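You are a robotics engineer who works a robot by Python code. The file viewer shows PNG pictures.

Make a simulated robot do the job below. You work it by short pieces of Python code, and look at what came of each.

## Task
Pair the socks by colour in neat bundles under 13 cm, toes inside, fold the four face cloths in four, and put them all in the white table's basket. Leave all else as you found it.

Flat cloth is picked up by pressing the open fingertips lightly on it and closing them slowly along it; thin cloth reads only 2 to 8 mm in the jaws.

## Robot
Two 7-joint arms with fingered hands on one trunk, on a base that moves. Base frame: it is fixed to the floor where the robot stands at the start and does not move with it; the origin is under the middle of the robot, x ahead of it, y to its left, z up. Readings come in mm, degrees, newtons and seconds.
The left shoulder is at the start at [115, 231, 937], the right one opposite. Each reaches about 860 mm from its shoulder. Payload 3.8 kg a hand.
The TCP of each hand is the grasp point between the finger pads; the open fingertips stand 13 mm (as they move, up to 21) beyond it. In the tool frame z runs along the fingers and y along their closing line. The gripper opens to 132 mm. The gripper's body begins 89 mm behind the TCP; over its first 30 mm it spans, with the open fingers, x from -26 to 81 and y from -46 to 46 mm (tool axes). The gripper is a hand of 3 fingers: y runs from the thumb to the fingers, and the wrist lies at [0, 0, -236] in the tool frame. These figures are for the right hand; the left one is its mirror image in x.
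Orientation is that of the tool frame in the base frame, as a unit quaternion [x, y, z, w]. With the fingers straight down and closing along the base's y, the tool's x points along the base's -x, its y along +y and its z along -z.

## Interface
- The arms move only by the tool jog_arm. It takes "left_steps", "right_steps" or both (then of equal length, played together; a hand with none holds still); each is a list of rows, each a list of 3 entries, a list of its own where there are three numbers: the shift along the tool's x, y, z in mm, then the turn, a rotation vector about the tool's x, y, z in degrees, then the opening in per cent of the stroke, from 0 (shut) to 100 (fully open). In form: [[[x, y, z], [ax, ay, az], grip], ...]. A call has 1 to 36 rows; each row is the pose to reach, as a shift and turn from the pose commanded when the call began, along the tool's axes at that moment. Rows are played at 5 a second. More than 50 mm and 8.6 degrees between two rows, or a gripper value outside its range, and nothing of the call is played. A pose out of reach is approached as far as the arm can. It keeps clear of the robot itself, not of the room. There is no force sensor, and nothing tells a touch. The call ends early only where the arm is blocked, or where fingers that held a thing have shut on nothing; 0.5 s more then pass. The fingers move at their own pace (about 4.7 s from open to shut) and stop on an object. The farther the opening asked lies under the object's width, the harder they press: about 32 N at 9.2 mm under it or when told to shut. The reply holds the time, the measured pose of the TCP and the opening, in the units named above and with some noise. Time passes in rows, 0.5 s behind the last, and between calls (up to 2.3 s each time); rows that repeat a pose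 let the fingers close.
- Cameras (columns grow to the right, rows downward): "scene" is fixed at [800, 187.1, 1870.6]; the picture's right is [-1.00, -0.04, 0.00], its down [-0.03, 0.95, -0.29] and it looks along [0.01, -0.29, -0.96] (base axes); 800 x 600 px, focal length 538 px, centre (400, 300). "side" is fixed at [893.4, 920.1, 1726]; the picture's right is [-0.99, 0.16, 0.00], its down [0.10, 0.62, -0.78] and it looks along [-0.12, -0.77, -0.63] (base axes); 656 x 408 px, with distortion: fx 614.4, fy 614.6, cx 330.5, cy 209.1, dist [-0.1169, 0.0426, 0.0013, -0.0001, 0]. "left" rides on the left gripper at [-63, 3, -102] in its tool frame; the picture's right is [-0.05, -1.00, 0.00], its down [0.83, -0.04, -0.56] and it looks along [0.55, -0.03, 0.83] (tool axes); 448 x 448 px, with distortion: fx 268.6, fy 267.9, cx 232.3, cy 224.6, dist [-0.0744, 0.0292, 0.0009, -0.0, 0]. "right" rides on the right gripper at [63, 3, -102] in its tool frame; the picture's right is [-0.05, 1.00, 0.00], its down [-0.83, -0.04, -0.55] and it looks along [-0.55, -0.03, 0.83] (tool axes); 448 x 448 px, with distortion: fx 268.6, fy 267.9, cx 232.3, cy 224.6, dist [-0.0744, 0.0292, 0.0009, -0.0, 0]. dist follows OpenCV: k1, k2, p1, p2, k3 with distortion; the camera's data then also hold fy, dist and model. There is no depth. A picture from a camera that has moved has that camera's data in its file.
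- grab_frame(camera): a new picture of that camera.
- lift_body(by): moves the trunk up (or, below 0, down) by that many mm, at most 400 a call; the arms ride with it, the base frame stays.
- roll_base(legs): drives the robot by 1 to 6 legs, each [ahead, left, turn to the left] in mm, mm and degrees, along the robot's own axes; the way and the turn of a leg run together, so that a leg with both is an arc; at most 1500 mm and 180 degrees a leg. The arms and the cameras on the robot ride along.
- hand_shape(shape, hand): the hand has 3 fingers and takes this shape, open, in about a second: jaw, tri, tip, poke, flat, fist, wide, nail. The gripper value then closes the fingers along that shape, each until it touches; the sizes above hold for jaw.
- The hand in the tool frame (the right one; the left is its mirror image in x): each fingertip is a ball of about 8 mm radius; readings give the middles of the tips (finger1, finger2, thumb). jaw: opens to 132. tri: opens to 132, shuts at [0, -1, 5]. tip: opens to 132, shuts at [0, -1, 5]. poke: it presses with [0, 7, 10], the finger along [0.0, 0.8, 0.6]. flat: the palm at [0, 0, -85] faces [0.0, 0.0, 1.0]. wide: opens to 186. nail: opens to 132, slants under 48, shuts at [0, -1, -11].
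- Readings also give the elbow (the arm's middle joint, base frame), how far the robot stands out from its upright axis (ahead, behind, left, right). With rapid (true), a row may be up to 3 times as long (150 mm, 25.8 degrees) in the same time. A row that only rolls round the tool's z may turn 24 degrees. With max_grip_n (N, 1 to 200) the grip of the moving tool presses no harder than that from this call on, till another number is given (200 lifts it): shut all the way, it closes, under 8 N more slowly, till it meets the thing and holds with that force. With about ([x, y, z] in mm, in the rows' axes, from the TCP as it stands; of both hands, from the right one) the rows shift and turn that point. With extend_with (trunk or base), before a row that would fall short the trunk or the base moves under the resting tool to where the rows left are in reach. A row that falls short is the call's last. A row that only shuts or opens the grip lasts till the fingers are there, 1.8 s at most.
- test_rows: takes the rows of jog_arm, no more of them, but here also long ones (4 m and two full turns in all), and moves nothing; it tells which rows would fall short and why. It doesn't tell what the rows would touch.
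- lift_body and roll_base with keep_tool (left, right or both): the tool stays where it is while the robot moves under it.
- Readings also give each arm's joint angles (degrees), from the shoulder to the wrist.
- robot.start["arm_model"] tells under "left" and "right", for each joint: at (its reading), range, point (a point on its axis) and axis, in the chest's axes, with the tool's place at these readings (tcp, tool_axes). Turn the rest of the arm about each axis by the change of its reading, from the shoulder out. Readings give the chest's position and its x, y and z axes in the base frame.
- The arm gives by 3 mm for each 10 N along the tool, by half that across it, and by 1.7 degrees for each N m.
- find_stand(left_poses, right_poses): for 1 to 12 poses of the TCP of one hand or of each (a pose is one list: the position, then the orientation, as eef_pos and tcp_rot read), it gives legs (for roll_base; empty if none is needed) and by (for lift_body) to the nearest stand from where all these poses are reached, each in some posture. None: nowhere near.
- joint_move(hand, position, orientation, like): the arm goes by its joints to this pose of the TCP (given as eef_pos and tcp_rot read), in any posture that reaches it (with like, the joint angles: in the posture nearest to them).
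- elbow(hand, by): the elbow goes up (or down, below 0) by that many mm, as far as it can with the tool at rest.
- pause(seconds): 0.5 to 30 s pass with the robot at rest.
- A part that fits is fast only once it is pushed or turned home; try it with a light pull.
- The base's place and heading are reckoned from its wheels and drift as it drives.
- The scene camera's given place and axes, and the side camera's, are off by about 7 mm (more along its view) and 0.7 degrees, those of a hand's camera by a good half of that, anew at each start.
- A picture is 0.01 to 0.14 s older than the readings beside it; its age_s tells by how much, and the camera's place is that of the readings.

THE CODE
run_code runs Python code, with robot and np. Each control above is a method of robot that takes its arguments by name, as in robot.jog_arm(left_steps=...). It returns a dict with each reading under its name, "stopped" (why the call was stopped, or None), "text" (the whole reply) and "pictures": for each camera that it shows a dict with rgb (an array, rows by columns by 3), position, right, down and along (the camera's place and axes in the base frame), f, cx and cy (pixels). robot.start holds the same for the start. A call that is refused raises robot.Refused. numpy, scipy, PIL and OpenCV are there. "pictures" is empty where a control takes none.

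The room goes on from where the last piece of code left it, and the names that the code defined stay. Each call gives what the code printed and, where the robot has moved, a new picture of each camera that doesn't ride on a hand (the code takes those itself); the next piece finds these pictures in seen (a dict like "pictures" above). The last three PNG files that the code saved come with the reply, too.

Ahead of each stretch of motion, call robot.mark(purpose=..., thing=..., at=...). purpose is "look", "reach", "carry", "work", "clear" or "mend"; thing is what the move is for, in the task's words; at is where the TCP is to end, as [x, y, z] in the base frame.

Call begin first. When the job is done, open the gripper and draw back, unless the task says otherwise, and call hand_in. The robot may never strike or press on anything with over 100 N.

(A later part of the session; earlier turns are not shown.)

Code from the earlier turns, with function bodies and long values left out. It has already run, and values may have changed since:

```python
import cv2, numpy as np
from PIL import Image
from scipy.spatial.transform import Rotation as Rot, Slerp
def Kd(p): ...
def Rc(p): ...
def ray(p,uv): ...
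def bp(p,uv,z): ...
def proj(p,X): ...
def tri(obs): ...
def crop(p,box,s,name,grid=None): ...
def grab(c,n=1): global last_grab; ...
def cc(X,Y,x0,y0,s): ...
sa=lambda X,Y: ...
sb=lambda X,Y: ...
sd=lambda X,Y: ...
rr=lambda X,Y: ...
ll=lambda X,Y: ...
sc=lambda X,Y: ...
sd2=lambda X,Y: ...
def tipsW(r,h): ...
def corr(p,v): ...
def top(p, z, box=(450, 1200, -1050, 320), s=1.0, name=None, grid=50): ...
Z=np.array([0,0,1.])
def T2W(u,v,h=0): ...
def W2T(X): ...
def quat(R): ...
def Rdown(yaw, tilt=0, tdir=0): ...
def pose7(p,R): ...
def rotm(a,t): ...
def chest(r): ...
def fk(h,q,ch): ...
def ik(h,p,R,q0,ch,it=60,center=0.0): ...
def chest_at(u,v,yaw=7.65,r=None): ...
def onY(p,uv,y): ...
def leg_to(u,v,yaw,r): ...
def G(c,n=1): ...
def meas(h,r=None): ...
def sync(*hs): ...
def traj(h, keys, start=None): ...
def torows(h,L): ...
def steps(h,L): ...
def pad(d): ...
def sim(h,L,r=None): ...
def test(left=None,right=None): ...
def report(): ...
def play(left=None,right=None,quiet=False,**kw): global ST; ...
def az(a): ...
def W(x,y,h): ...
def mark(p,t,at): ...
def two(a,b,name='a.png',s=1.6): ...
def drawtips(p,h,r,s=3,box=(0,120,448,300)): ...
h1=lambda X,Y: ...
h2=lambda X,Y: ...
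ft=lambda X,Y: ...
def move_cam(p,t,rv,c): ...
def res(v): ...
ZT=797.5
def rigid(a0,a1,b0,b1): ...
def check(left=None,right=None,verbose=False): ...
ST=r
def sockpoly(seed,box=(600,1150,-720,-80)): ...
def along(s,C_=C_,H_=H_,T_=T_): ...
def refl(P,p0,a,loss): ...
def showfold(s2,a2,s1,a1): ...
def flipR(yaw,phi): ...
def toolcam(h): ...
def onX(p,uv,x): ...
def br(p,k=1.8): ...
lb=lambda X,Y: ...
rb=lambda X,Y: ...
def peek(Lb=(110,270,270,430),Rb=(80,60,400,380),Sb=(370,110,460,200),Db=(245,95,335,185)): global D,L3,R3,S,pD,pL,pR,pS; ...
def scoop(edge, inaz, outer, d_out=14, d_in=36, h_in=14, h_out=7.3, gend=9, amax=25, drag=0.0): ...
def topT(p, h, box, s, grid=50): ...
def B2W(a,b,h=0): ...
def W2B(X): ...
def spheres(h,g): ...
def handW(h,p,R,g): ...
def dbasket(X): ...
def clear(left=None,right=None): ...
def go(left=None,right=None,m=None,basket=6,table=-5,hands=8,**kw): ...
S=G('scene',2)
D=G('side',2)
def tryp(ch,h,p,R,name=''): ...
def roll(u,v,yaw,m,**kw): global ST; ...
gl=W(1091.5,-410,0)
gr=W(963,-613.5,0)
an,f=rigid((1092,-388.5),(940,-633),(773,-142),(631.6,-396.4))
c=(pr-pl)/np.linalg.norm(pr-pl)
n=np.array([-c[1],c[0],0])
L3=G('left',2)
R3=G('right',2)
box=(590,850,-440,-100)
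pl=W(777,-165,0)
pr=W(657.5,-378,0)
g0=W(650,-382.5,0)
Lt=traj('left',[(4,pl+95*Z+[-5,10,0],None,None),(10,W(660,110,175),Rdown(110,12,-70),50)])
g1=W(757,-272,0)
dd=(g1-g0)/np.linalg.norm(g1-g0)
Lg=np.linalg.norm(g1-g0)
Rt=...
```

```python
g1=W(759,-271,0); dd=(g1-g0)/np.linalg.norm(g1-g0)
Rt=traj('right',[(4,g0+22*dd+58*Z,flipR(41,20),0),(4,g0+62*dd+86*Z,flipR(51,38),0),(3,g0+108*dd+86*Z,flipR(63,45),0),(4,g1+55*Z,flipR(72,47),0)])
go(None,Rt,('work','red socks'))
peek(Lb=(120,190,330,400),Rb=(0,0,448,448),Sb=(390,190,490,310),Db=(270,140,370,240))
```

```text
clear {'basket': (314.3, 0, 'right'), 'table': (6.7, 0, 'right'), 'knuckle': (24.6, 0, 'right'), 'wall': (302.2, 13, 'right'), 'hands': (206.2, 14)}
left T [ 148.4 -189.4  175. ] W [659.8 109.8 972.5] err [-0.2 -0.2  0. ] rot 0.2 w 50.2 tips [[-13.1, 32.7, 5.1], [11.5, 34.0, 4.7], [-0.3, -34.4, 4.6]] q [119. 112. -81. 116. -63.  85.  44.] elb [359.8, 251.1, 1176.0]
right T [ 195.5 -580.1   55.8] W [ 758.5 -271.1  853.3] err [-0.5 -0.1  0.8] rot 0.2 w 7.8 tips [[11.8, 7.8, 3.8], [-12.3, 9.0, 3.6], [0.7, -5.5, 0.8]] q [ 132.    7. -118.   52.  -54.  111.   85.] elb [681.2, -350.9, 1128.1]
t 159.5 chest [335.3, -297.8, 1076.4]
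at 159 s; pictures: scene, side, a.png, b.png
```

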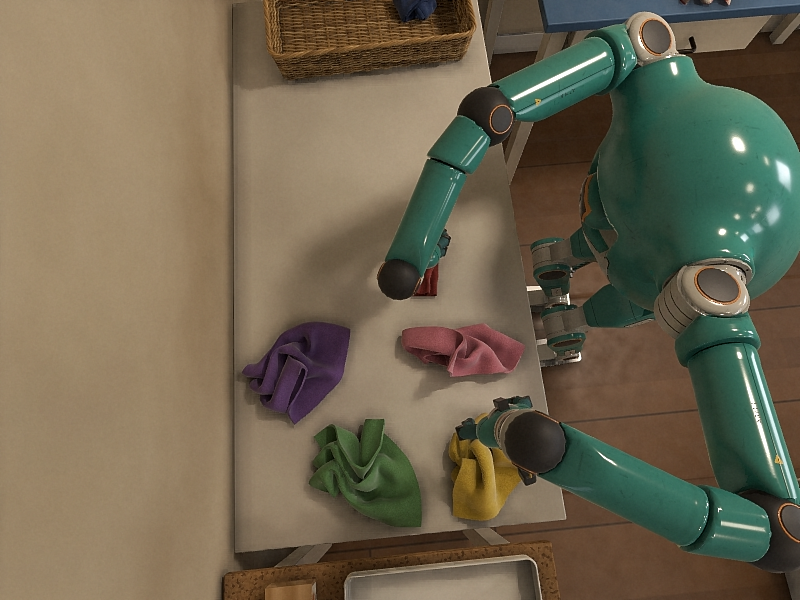

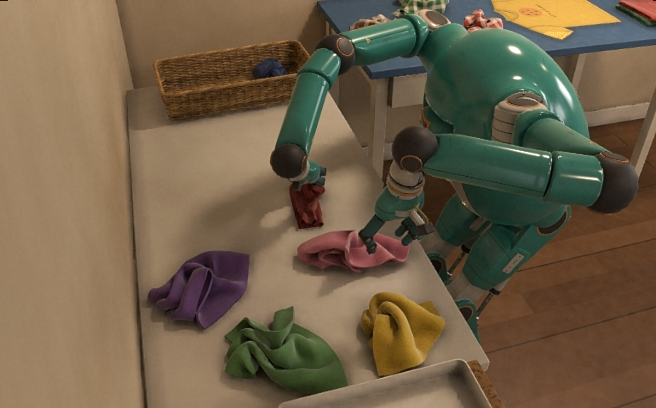

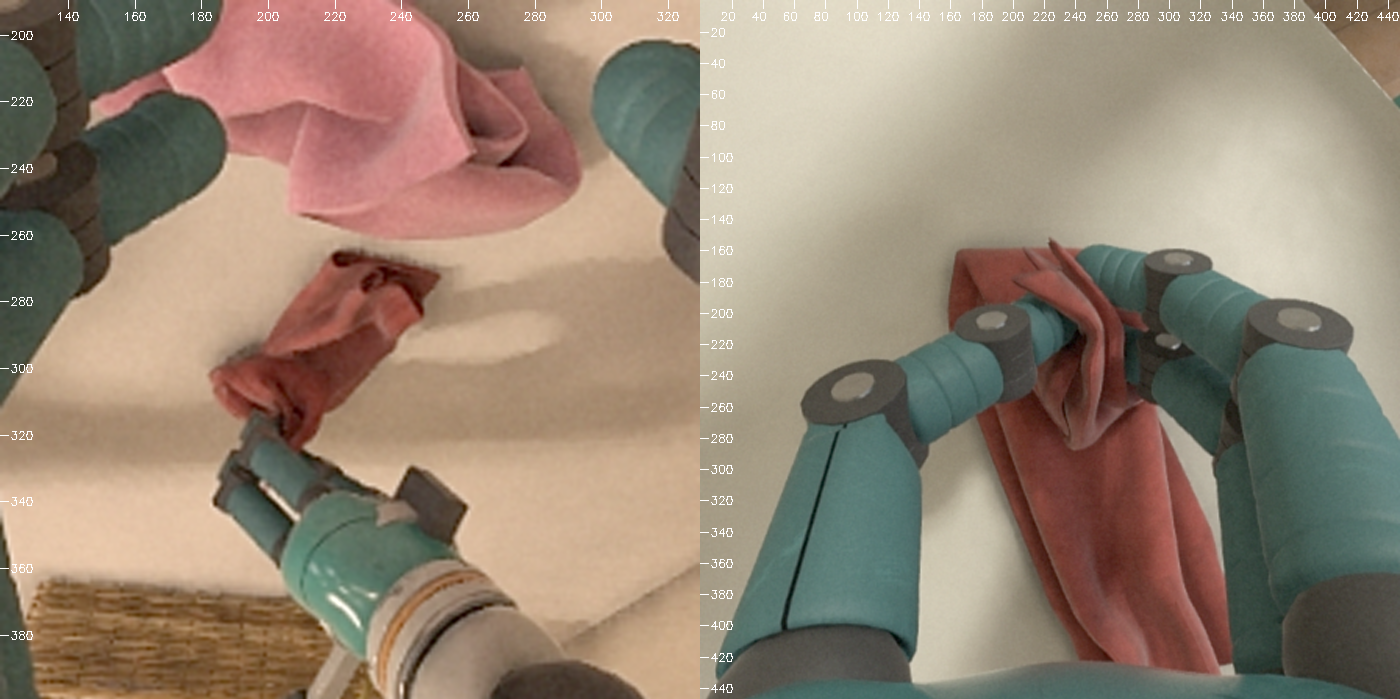

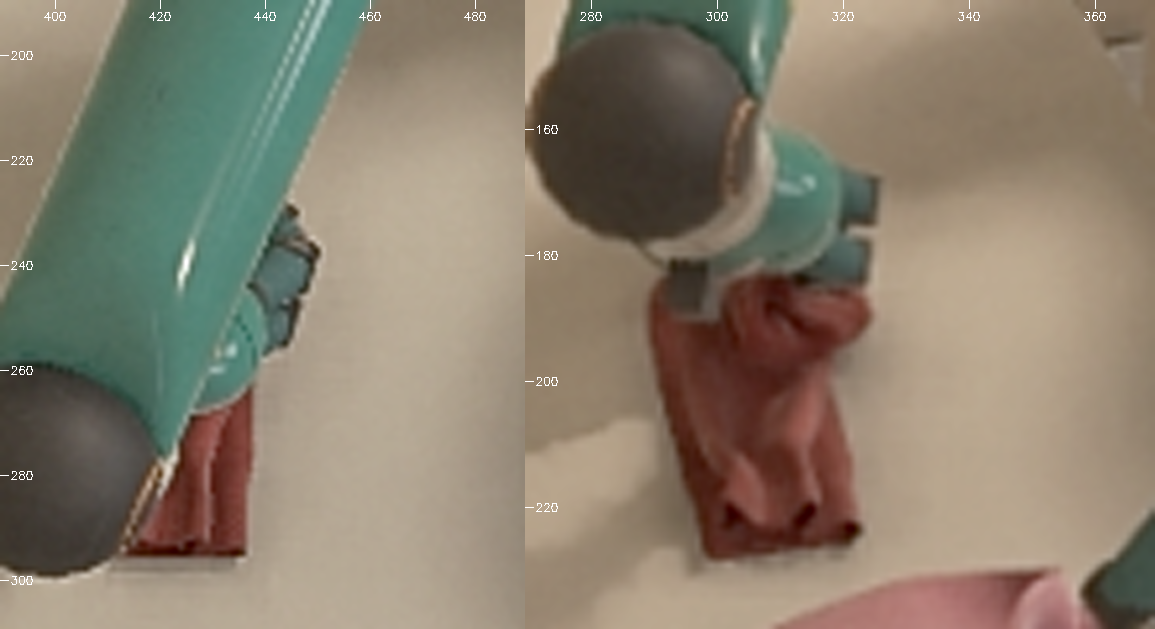

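```python
print('nose',bp(R3,pR(957,250),ZT+20),bp(R3,pR(1080,249),ZT+20))
print('kink',tri([(R3,pR(1075,448)),(D,pD(770,360))]))
Image.fromarray(top(R3,ZT+15,(650,850,-380,-130),3)[0]).save('a.png')
```

```text
nose [ 788.3 -324.4  817.5] [ 743.  -306.8  817.5]
kink (array([ 765.7, -236.1,  820.8]), [5.9, 5.9])
at 159 s; pictures: a.png
```

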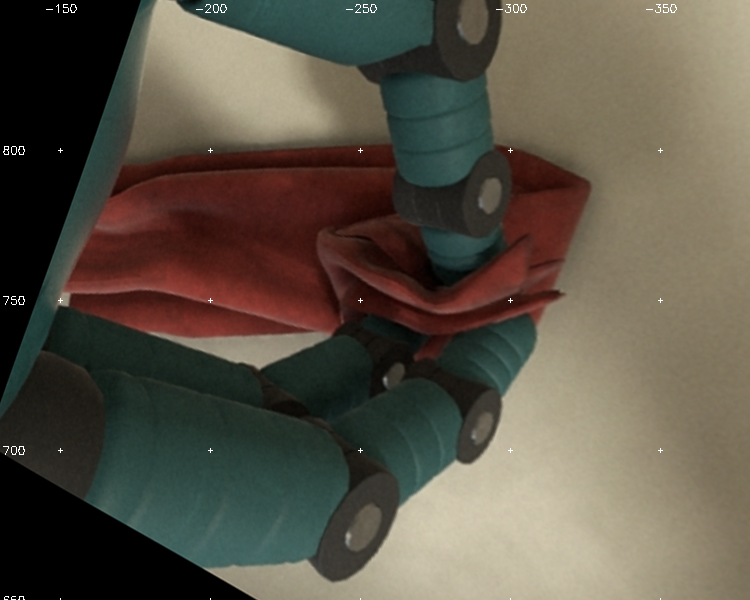

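```python
Rt=traj('right',[(3,W(753,-293,69),flipR(72,49),None),(3,W(749,-314,63),flipR(72,53),None),(9,None,None,50)])
go(None,Rt,('work','red socks'))
peek(Lb=(120,190,330,400),Rb=(0,0,448,448),Sb=(390,190,490,310),Db=(270,140,370,240))
```

```text
clear {'basket': (381.9, 14, 'right'), 'table': (39.4, 0, 'right'), 'knuckle': (51.2, 0, 'right'), 'wall': (303.8, 0, 'right'), 'hands': (207.7, 0)}
left T [ 148.6 -189.4  174.7] W [660.  109.9 972.2] err [ 0.  -0.1 -0.3] rot 0.2 w 50.2 tips [[-13.1, 32.7, 5.1], [11.5, 34.0, 4.7], [-0.3, -34.4, 4.6]] q [119. 112. -82. 116. -63.  85.  44.] elb [360.0, 251.0, 1174.9]
right T [ 179.8 -621.2   63.5] W [ 748.4 -313.9  861. ] err [-0.6  0.1  0.5] rot 0.3 w 48.2 tips [[11.9, 33.1, 6.4], [-12.6, 32.8, 5.6], [0.3, -34.0, 4.0]] q [ 132.   12. -119.   62.  -54.  112.   88.] elb [691.9, -373.9, 1141.2]
t 164.2 chest [335.4, -297.7, 1076.4]
at 164 s; pictures: scene, side, a.png, b.png
```

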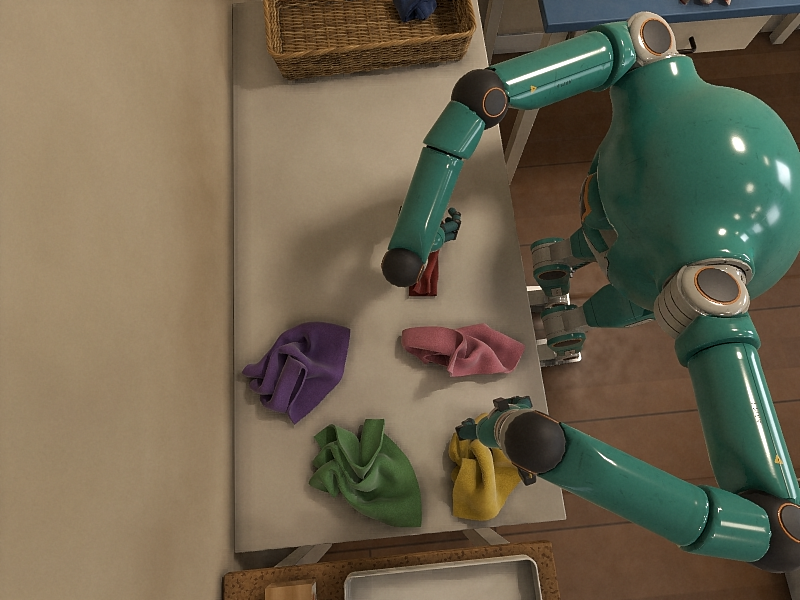

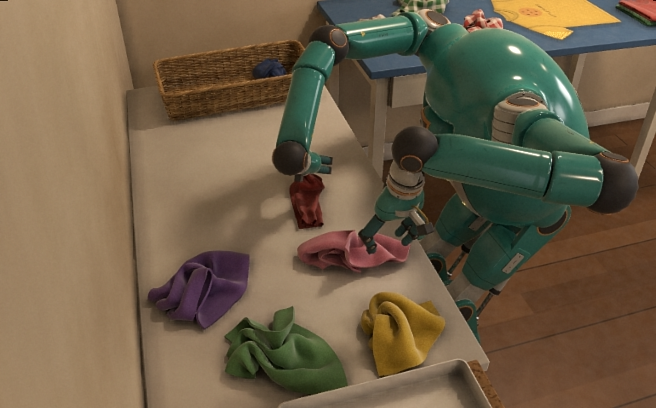

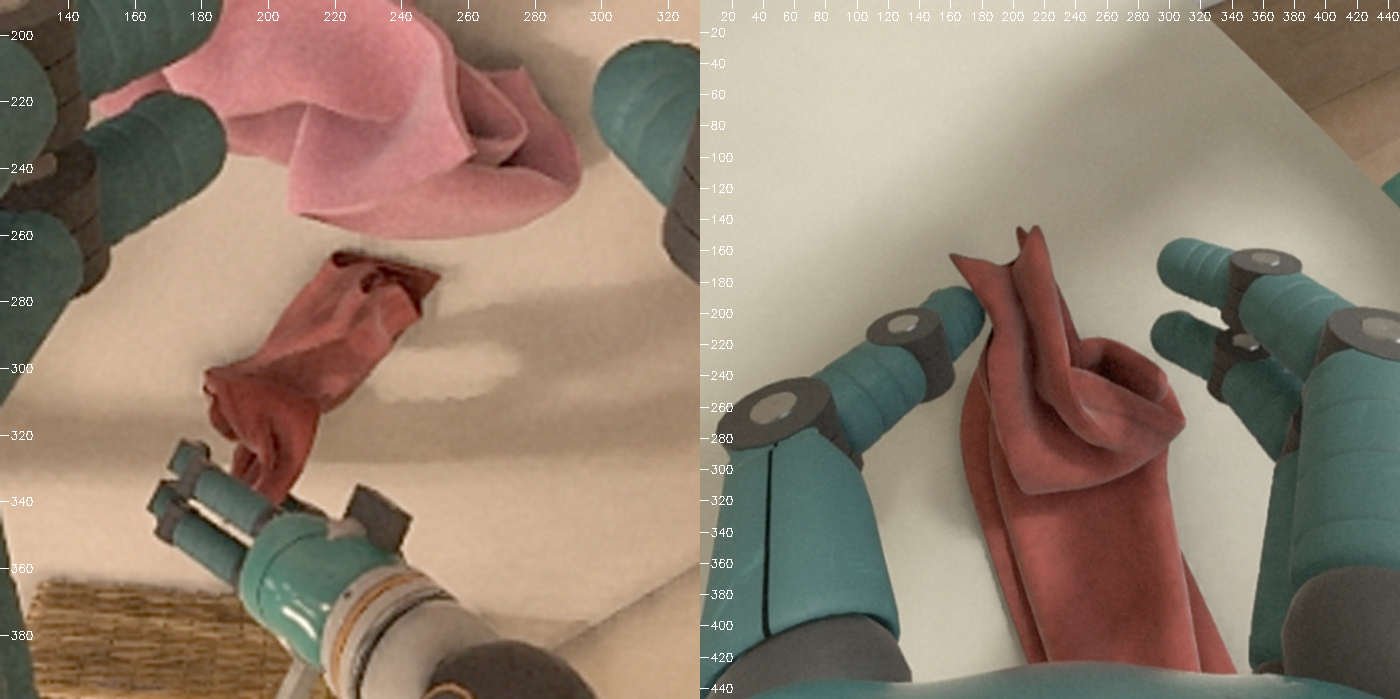

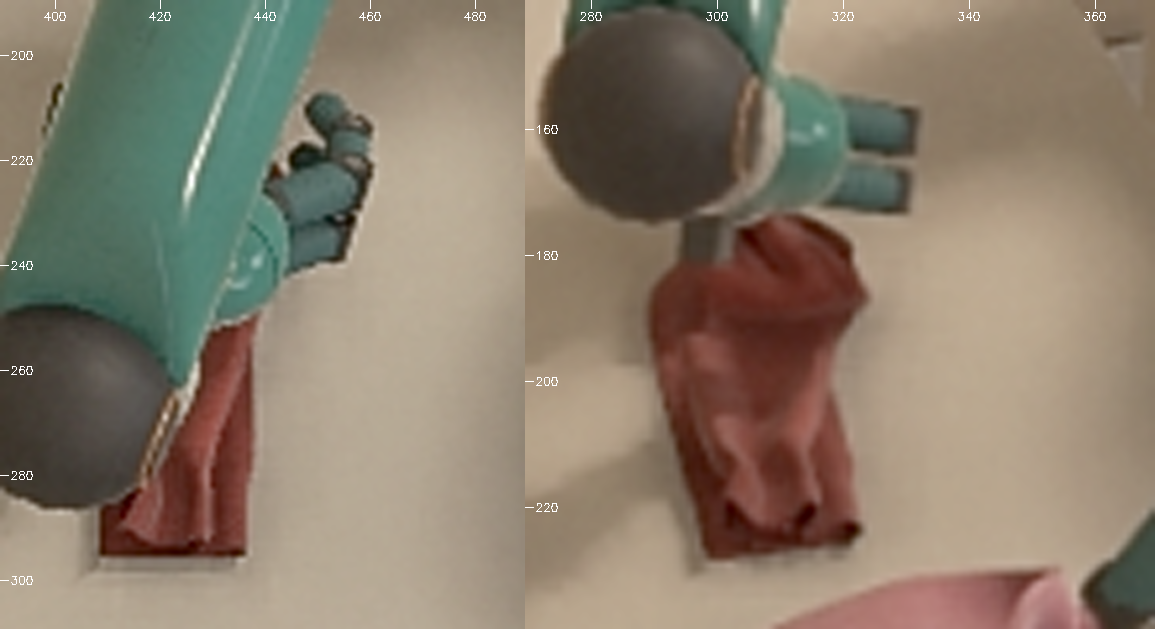

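```python
print('kinkR',tri([(R3,pR(1186,422)),(D,pD(868,297))]),'kinkL',bp(R3,pR(1030,492),ZT+22))
Rt=traj('right',[(4,W(746,-354,52),flipR(74,52),50),(8,None,None,8)])
go(None,Rt,('work','red socks'))
peek(Lb=(120,190,330,400),Rb=(0,0,448,448),Sb=(390,190,490,310),Db=(270,140,370,240))
```

```text
kinkR (array([ 716.8, -278.9,  812.9]), [1.2, 1.2]) kinkL [ 780.1 -275.1  819.5]
clear {'basket': (345.5, 3, 'right'), 'table': (31.5, 11, 'right'), 'knuckle': (42.2, 11, 'right'), 'wall': (314.6, 0, 'right'), 'hands': (235.8, 0)}
left T [ 148.6 -189.4  174.7] W [660.  109.9 972.2] err [ 0.  -0.1 -0.3] rot 0.2 w 50.2 tips [[-13.1, 32.7, 5.1], [11.5, 34.0, 4.7], [-0.3, -34.4, 4.6]] q [119. 112. -82. 116. -63.  85.  44.] elb [360.0, 251.0, 1174.9]
right T [ 171.8 -660.2   52.2] W [ 745.7 -353.6  849.7] err [-0.3  0.4  0.2] rot 0.3 w 8.4 tips [[11.8, 11.4, 4.9], [-12.6, 11.4, 6.0], [-0.1, -13.2, 4.2]] q [ 133.   19. -120.   74.  -56.  106.   90.] elb [705.0, -408.1, 1157.1]
t 168.3 chest [335.4, -297.7, 1076.4]
at 168 s; pictures: scene, side, a.png, b.png
```

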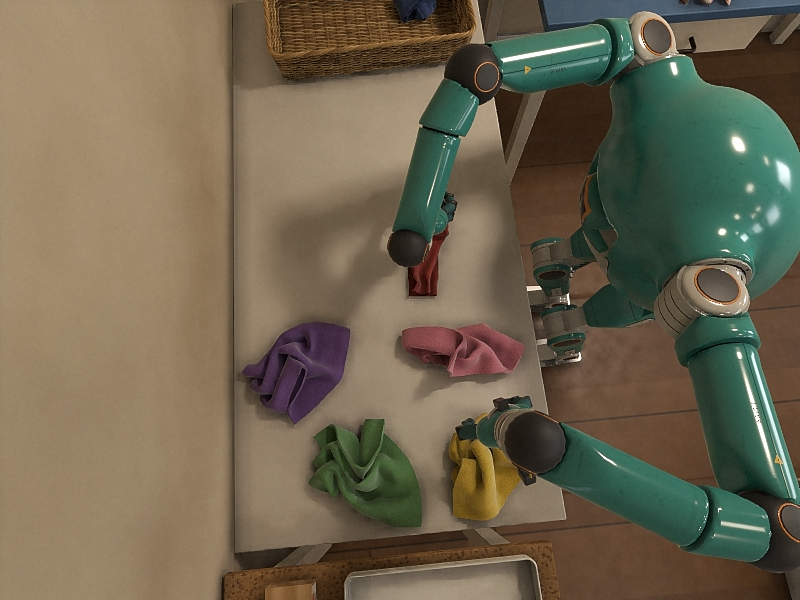

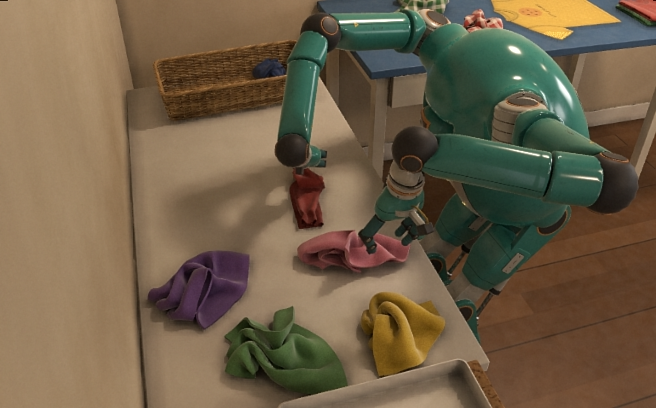

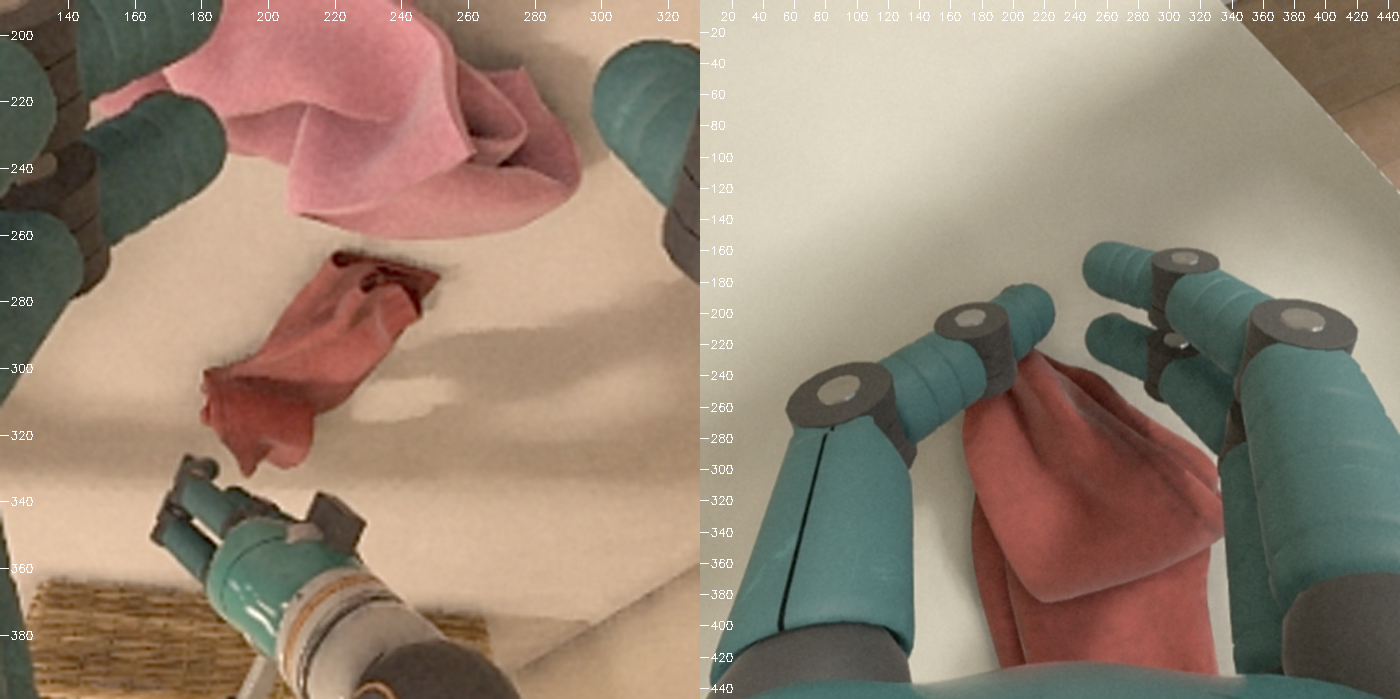

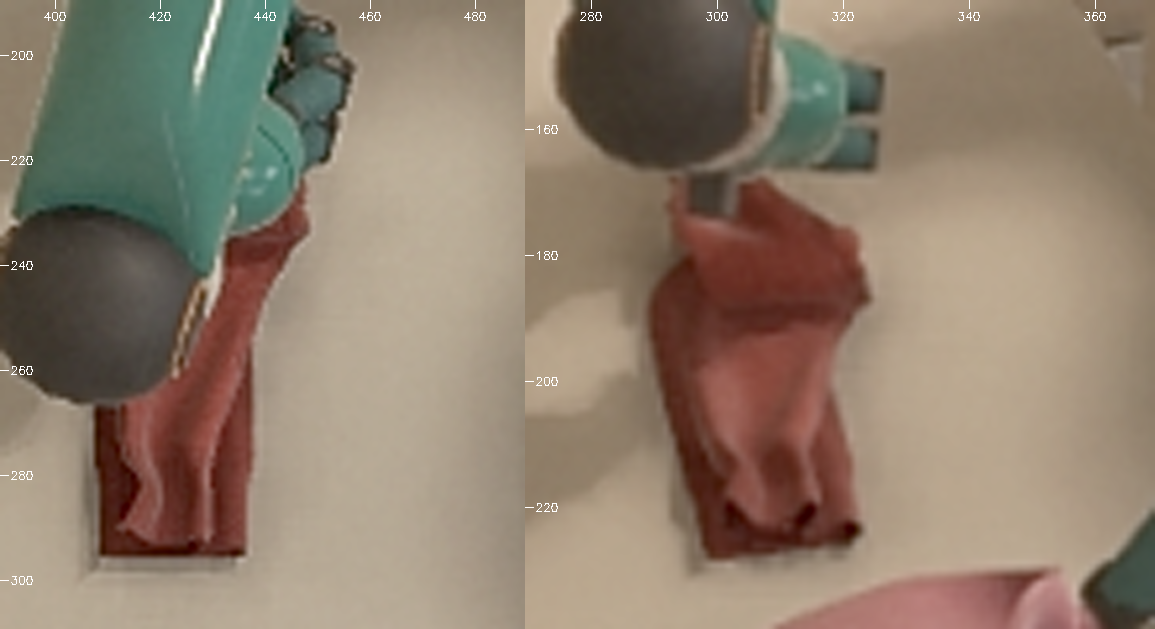

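```python
print(tri([(L3,pL(250,476)),(R3,pR(1005,355))]),tri([(L3,pL(305,455)),(R3,pR(963,430))]))
Rt=traj('right',[(3,W(752,-360,78),Rot.from_rotvec([0,0,.2]).as_matrix()@flipR(74,38),22),(13,W(765,-362,78),Rdown(180,14,90),40)])
go(None,Rt,('mend','red socks'))
peek(Lb=(120,190,330,400),Rb=(0,0,448,448),Sb=(390,190,490,310),Db=(270,140,370,240))
```

```text
(array([ 766.8, -355. ,  834.6]), [1.7, 1.7]) (array([ 792.2, -337.9,  822.4]), [2.4, 2.4])
clear {'basket': (284.0, 15, 'right'), 'table': (40.5, 0, 'right'), 'knuckle': (52.5, 0, 'right'), 'wall': (339.8, 0, 'right'), 'hands': (258.4, 0)}
left T [ 148.5 -189.2  174.7] W [659.9 110.1 972.2] err [-0.1  0.1 -0.3] rot 0.2 w 50.2 tips [[-13.1, 32.7, 5.1], [11.5, 34.0, 4.7], [-0.3, -34.4, 4.6]] q [119. 112. -82. 116. -63.  85.  44.] elb [360.0, 251.1, 1176.1]
right T [ 190.4 -670.9   78.1] W [ 765.5 -361.8  875.6] err [0.5 0.2 0.1] rot 0.1 w 39.4 tips [[11.9, 28.3, 5.2], [-12.2, 28.1, 5.4], [0.3, -28.8, 3.8]] q [ 129.   72. -100.  118.  -74.   59.  -15.] elb [668.8, -690.0, 1189.0]
t 172.1 chest [335.0, -297.2, 1077.2]
at 172 s; pictures: scene, side, a.png, b.png
```

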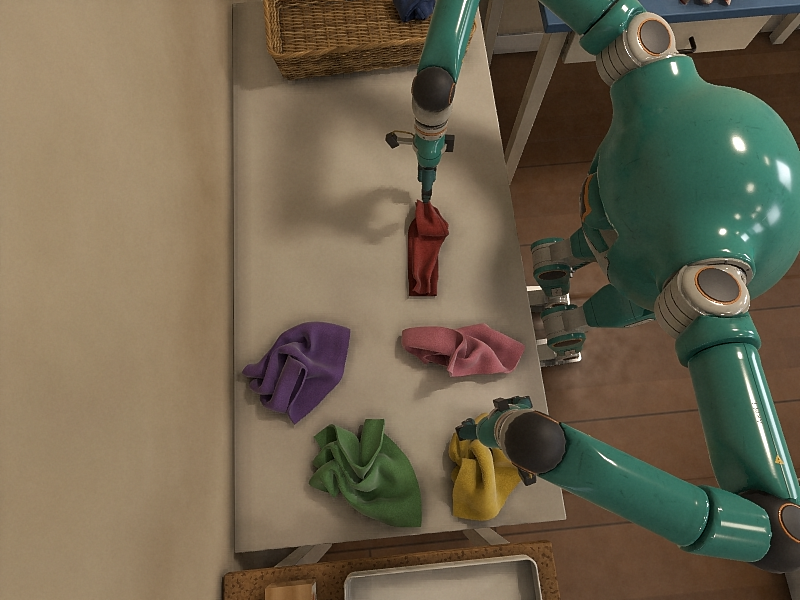

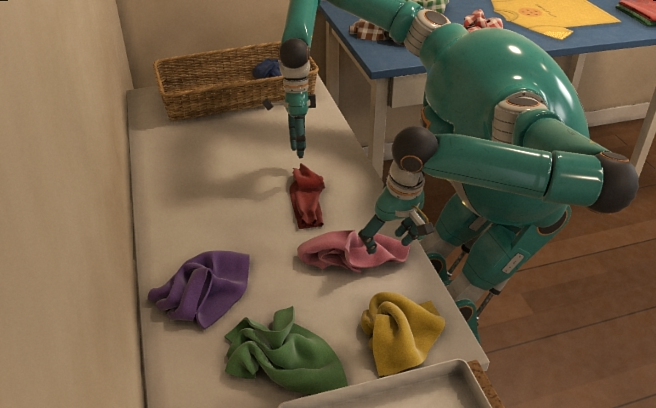

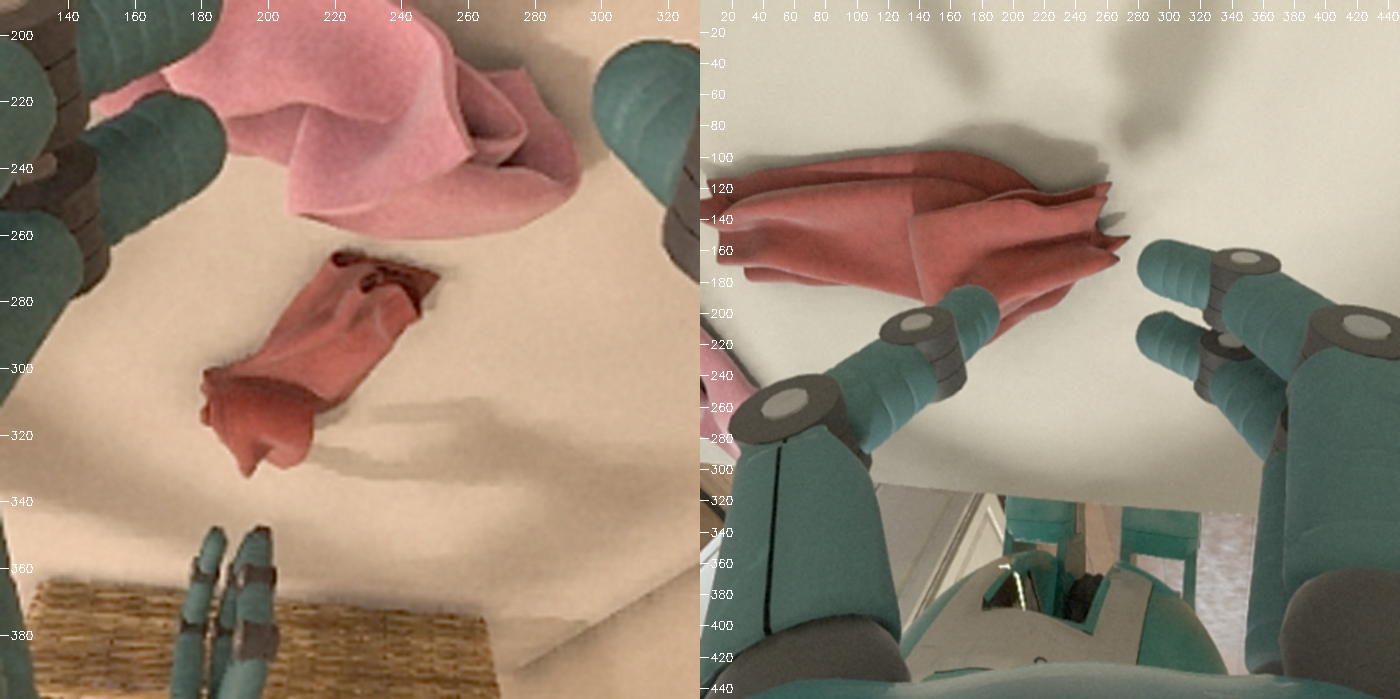

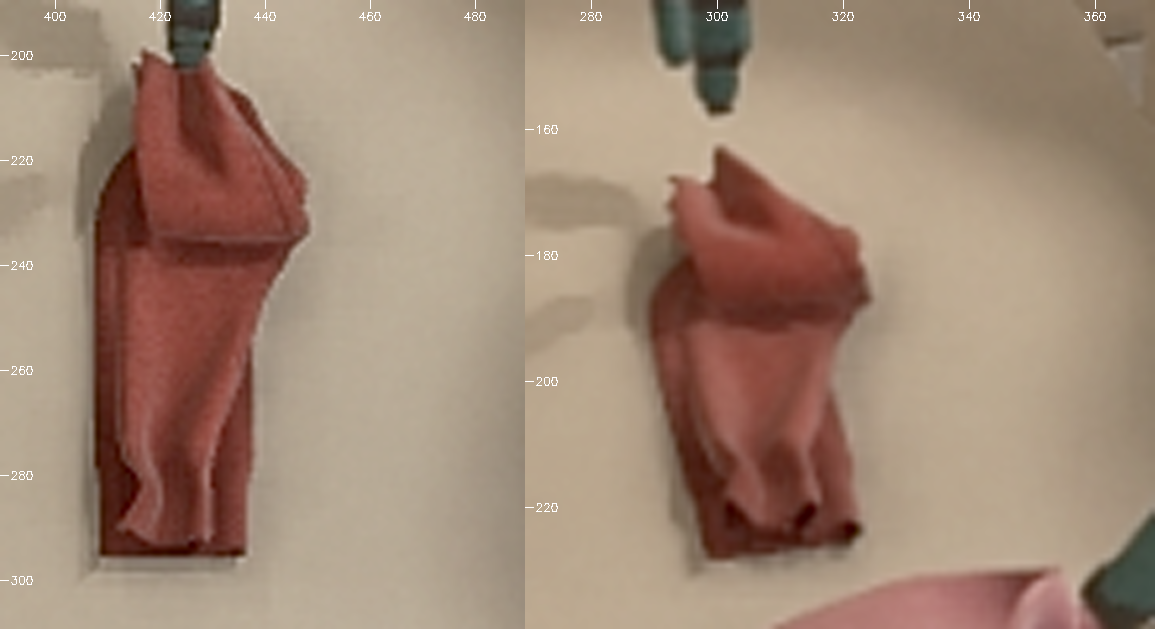

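```python
for n_,o in {'horn far up':[(R3,pR(1108,193)),(S,pS(144,50)),(D,pD(680,180))],'horn far low':[(R3,pR(1111,182)),(S,pS(133,63)),(D,pD(671,177))],
 'horn near up':[(R3,pR(1119,258)),(D,pD(719,146)),(L3,pL(249,476))],'horn near low':[(R3,pR(1131,237)),(D,pD(719,150))],'kink far':[(R3,pR(912,214)),(S,pS(153,238))],'kink near':[(S,pS(308,235)),(D,pD(869,298))]}.items():
    X,e=tri(o); print(n_,X[:2],round(X[2]-ZT),e)
```

```text
horn far up [ 783.2 -363.6] 19 [2.6, 0.8, 2.9]
horn far low [ 787.2 -362.4] 19 [3.1, 3.6, 4.3]
horn near up [ 765.6 -368.4] 32 [0.9, 2.1, 2.3]
horn near low [ 766.8 -373.1] 24 [4.0, 4.0]
kink far [ 777.6 -278.8] 21 [0.0, 0.0]
kink near [ 713.8 -287.8] 9 [0.2, 0.2]
at 172 s; pictures: none, as the robot has not moved
```

```python
Ra=Rdown(182,38,92); mid=W(775,-350,26.5); pa=mid-Ra@np.array([0,0,4.7])
Rt=traj('right',[(5,pa+np.array([0,-24,4]),Ra,40),(3,pa,Ra,40),(8,None,None,0),(2,None,None,0)])
go(None,Rt,('reach','red socks'))
peek(Lb=(120,190,330,400),Rb=(60,40,420,400),Sb=(390,190,490,310),Db=(270,140,370,240))
```

```text
clear {'basket': (186.1, 4, 'right'), 'table': (1.0, 7, 'right'), 'knuckle': (7.6, 7, 'right'), 'wall': (339.0, 7, 'right'), 'hands': (419.9, 0)}
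left T [ 148.6 -189.4  174.7] W [660.  109.9 972.2] err [ 0.  -0.1 -0.3] rot 0.2 w 50.2 tips [[-13.1, 32.7, 5.1], [11.5, 34.0, 4.7], [-0.3, -34.4, 4.6]] q [119. 112. -82. 116. -63.  85.  44.] elb [360.0, 251.1, 1176.1]
right T [ 201.1 -663.5   30.2] W [ 775.1 -353.   827.7] err [-0.  -0.1 -0. ] rot 0.3 w 0.8 tips [[11.6, -0.4, 0.8], [-11.9, 2.3, 1.6], [0.7, 2.6, -2.1]] q [110.  79. -97. 117. -63.  35. -42.] elb [647.9, -740.0, 1131.0]
t 176.9 chest [335.1, -297.4, 1077.0]
at 177 s; pictures: scene, side, a.png, b.png
```

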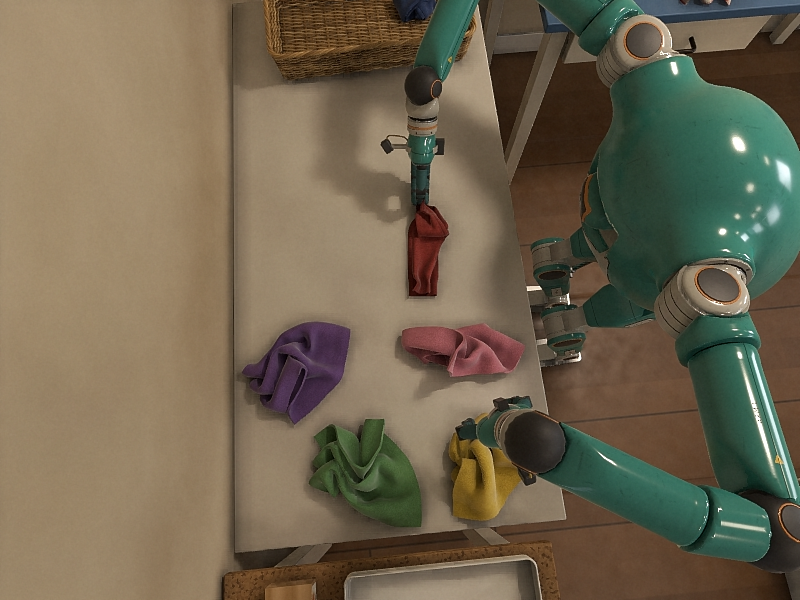

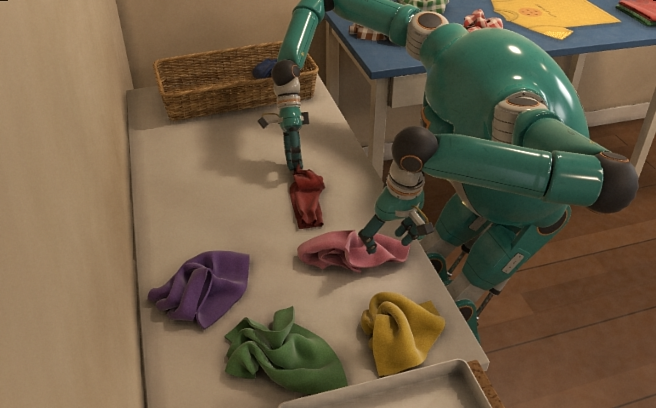

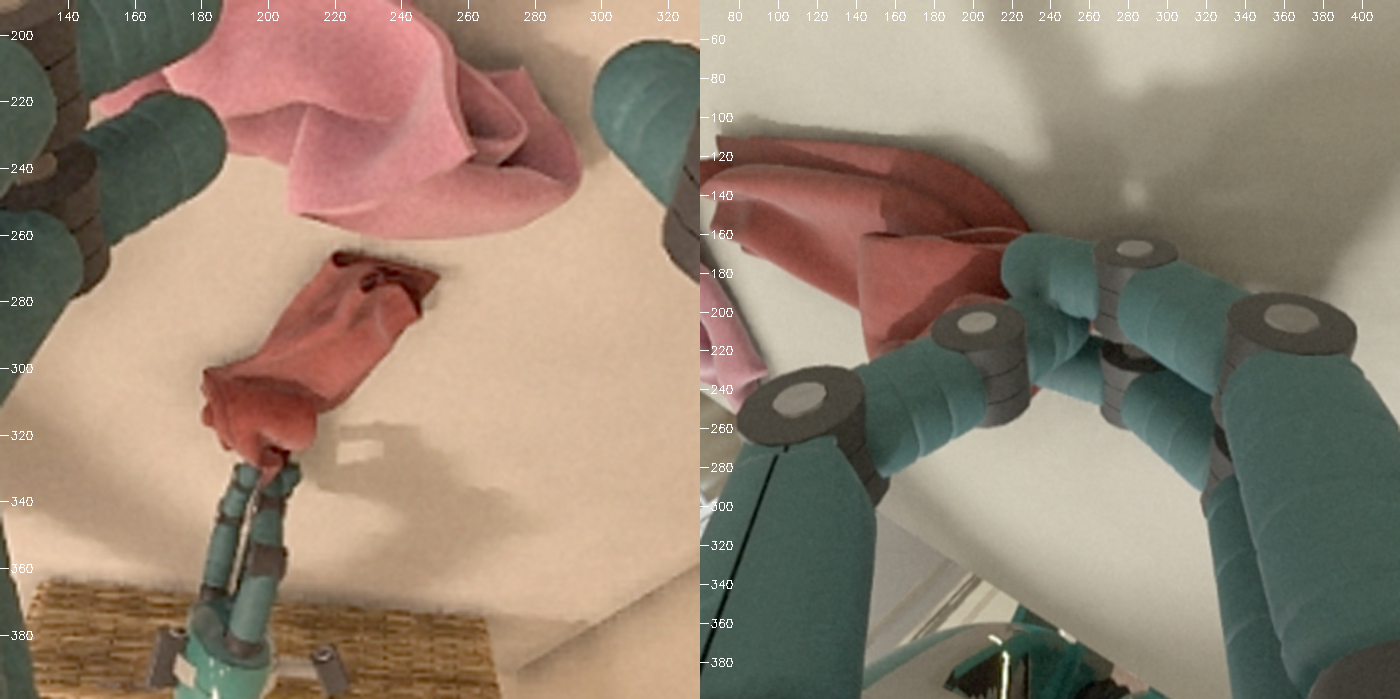

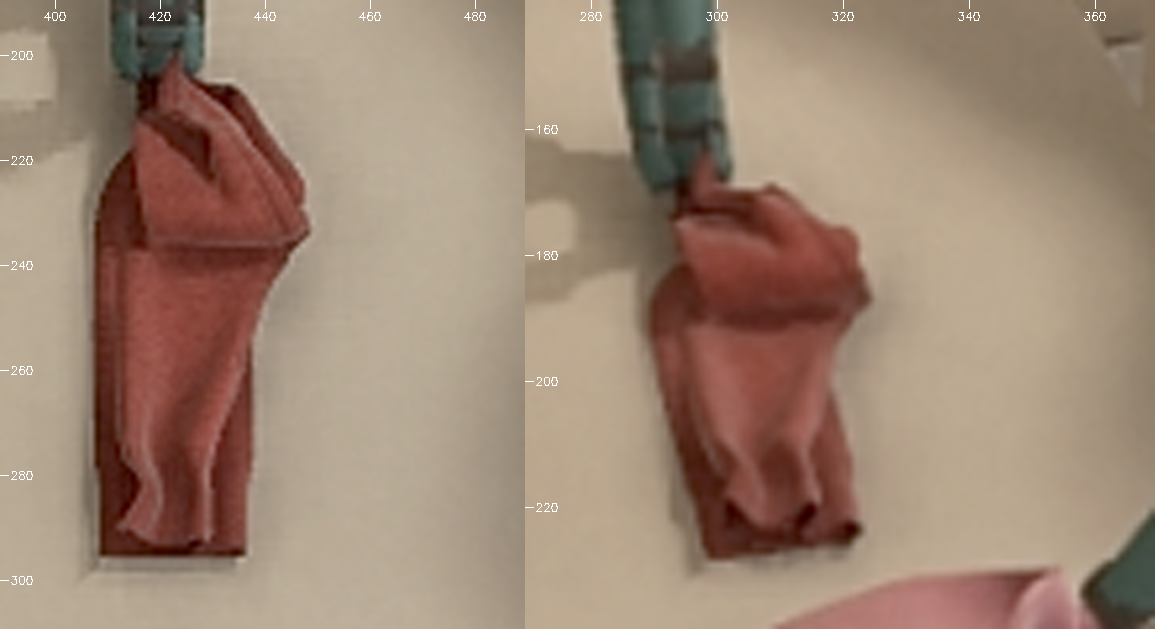

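```python
report()
L3=G('left',5);R3=G('right',3);S=G('scene',5);D=G('side',5)
a=crop(br(L3,1.5),(170,285,230,345),11,'b.png',10); b=crop(br(S,1.5),(400,190,460,250),11,'b.png',10); Image.fromarray(np.hstack([a,b])).save('a.png')
a=crop(br(D,1.5),(280,150,340,210),11,'b.png',10); b=crop(br(R3,1.5),(130,110,295,275),4,'b.png',20); Image.fromarray(np.hstack([a,b])).save('b.png')
qL=lambda X,Y:cc(X,Y,170,285,11); qS=lambda X,Y:cc(X-660,Y,400,190,11); qD=lambda X,Y:cc(X,Y,280,150,11); qR=lambda X,Y:cc(X-660,Y,130,110,4)
print(tipsW(ST,'right')-[0,0,ZT])
```

```text
left T [ 148.6 -189.4  174.7] W [660.  109.9 972.2] err [ 0.  -0.1 -0.3] rot 0.2 w 50.2 tips [[-13.1, 32.7, 5.1], [11.5, 34.0, 4.7], [-0.3, -34.4, 4.6]] q [119. 112. -82. 116. -63.  85.  44.] elb [360.0, 251.1, 1176.1]
right T [ 201.1 -663.5   30.2] W [ 775.1 -353.   827.7] err [-0.  -0.1 -0. ] rot 0.3 w 0.8 tips [[11.6, -0.4, 0.8], [-11.9, 2.3, 1.6], [0.7, 2.6, -2.1]] q [110.  79. -97. 117. -63.  35. -42.] elb [647.9, -740.0, 1131.0]
t 176.9 chest [335.1, -297.4, 1077.0]
[[ 786.7 -351.8   29.8]
 [ 763.2 -354.3   27.5]
 [ 775.9 -356.3   30.3]]
at 177 s; pictures: a.png, b.png
```

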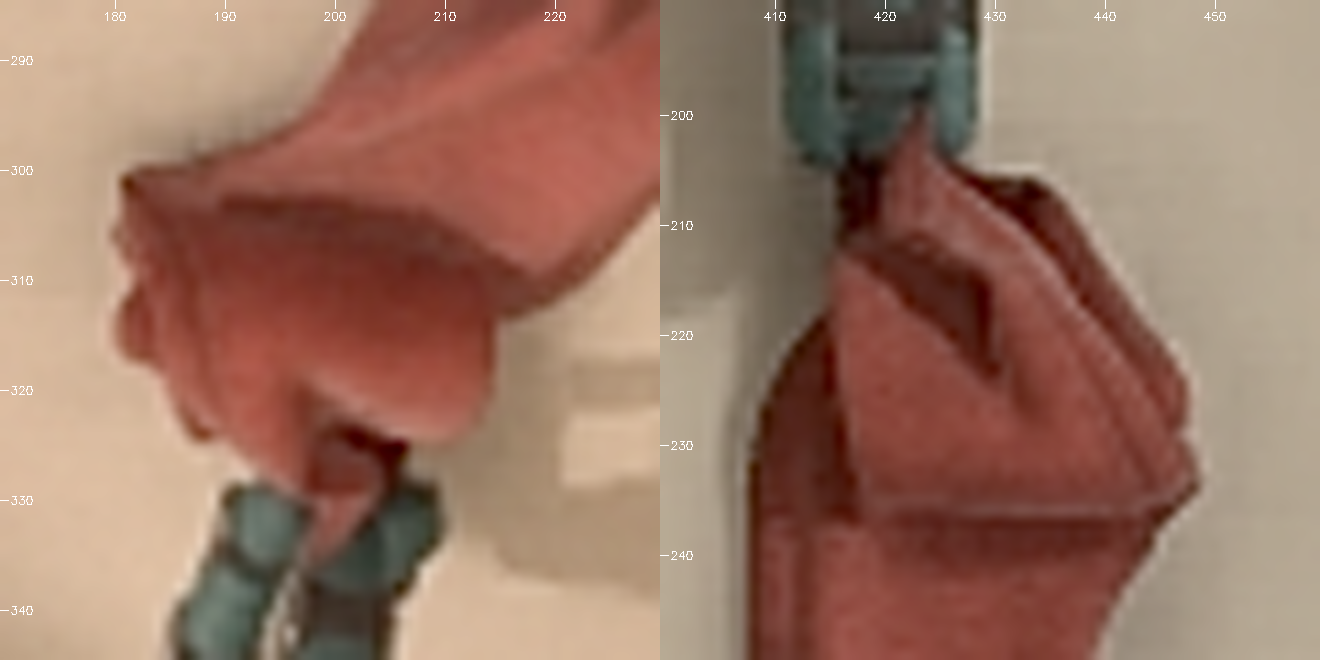

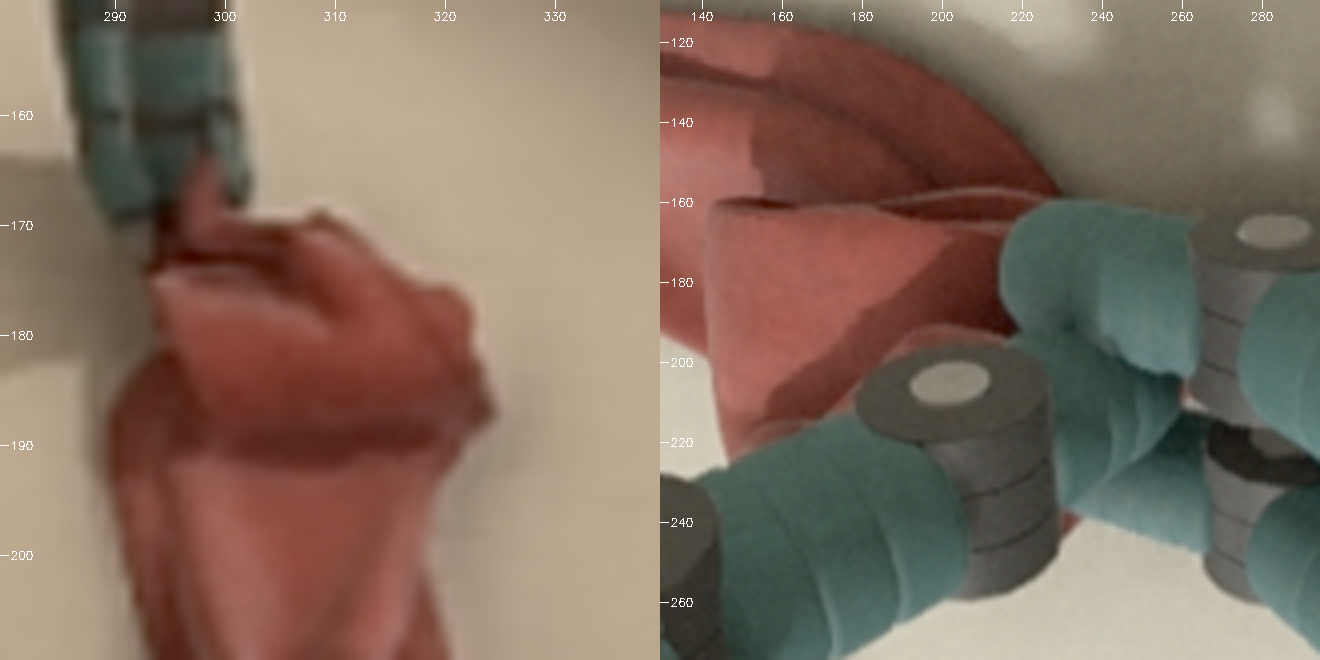

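```python
for n_,o in {'horn up':[(S,qS(920,108)),(D,qD(207,152)),(L3,qL(312,560))],'bend far':[(S,qS(838,252)),(D,qD(155,283)),(L3,qL(470,430))],'nose?':[(S,qS(1038,180)),(D,qD(322,213)),(L3,qL(200,438))],'near2':[(S,qS(1186,390)),(D,qD(462,295)),(L3,qL(120,340))]}.items():
    X,e=tri(o); print(n_,X[:2],round(X[2]-ZT),e)
Rg=Rdown(283,58,103); pg=W(771,-345,31)
ap=pg-38*Rg[:,2]+np.array([0,0,8])
Rt=traj('right',[(3,W(778,-385,48),Rdown(190,40,94),12),(12,ap,Rg,58)])
Rt2=traj('right',[(4,pg,Rg,58),(3,None,None,0),(4,W(768,-325,72),Rdown(279,28,99),0),(5,W(762,-280,88),Rdown(272,10,-88),0),(5,W(762,-250,58),Rdown(267,45,-93),0)],start=Rt[-1])
print(check(None,Rt+Rt2,True),clear(None,Rt+Rt2))
```

```text
horn up [ 770.9 -350.4] 44 [0.8, 1.3, 0.9]
bend far [ 787.9 -325.4] 26 [3.6, 2.5, 4.9]
nose? [ 745.9 -344.7] 27 [0.9, 1.2, 0.4]
near2 [ 718.6 -297.8] 34 [1.0, 0.5, 0.7]
right 36 rows, max step 16.2 mm 7.7 deg
right sim err 0.0@14 qmin [  52.    6. -111.   57.  -87.   37. -157.] qmax [133.  86. -20. 116. -48. 109. -48.] elbow zmin 895
every row is in reach
right fingertips at the last pose, as now bent (base frame): [[762.0, -242.0, 846.0], [764.0, -259.0, 863.0], [764.0, -249.0, 857.0]]
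True {'basket': (119.5, 14, 'right'), 'table': (10.2, 21, 'right'), 'knuckle': (19.2, 18, 'right'), 'wall': (337.7, 2, 'right'), 'hands': (163.2, 35)}
at 177 s; pictures: scene, side
```

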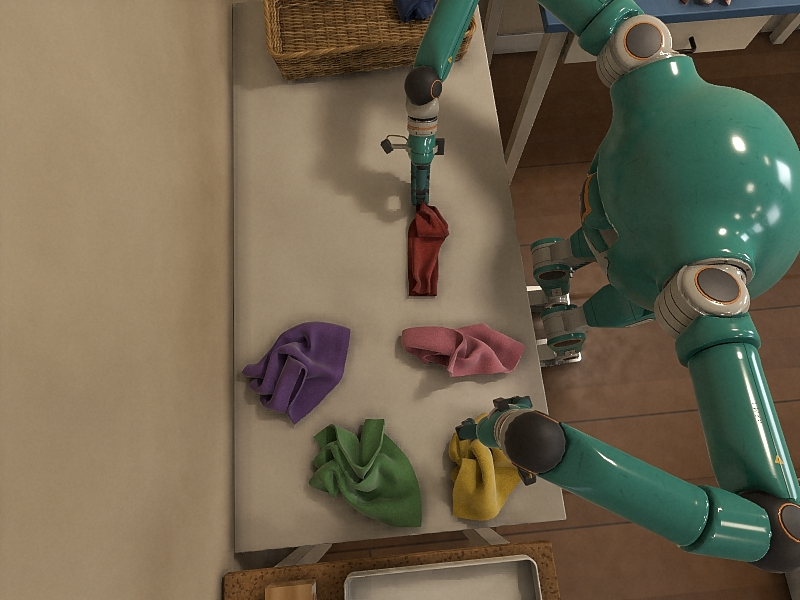

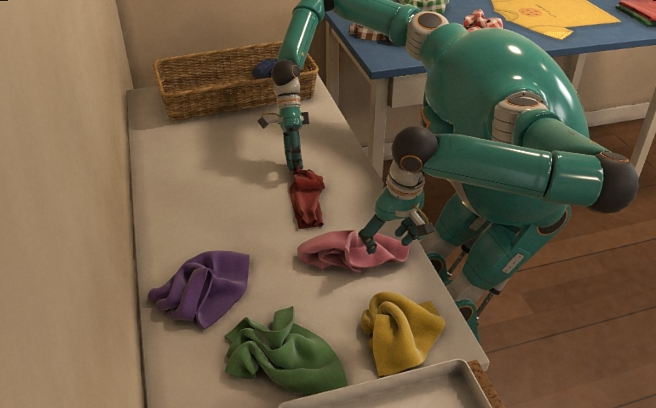

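```python
def elbows(h,L,center=0.):
    q=np.array(ST[h+'_joint angles']); ch=chest(ST); out=[]
    for p,R,g in L:
        q,e,pts=ik(h,p,R,q,ch,it=14,center=center); out.append((W2T(pts[3]),q,e))
    i=int(np.argmin([o[0][2] for o in out])); print(h,'lowest elbow',i,out[i][0],out[i][1].round(),'max err %.1f'%max(o[2] for o in out)); return out[i][0][2]
assert elbows('right',Rt)>190
go(None,Rt,('mend','red socks'))
peek(Lb=(140,240,280,380),Rb=(60,40,420,400),Sb=(390,170,490,310),Db=(270,140,370,240))
```

```text
right lowest elbow 14 [  -12.4 -1060.2   258.4] [  79.   81.  -64.  104.  -36.   51. -172.] max err 0.0
clear {'basket': (119.5, 14, 'right'), 'table': (17.3, 0, 'right'), 'knuckle': (21.4, 0, 'right'), 'wall': (337.7, 2, 'right'), 'hands': (454.9, 0)}
left T [ 148.7 -189.5  174.6] W [660.1 109.8 972.1] err [ 0.1 -0.2 -0.4] rot 0.2 w 50.2 tips [[-13.1, 32.7, 5.1], [11.5, 34.0, 4.7], [-0.3, -34.4, 4.6]] q [120. 112. -81. 116. -63.  85.  44.] elb [359.8, 251.1, 1175.0]
right T [ 200.9 -687.2   58.8] W [ 778.1 -376.5  856.3] err [-0.1 -0.1 -0.3] rot 0.4 w 58.0 tips [[12.1, 36.3, 4.8], [-12.5, 37.6, 5.2], [0.3, -38.0, 4.4]] q [  77.   80.  -61.  104.  -37.   52. -171.] elb [615.0, -776.0, 1049.0]
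t 180.4 chest [335.6, -297.7, 1076.3]
at 180 s; pictures: scene, side, a.png, b.png
```

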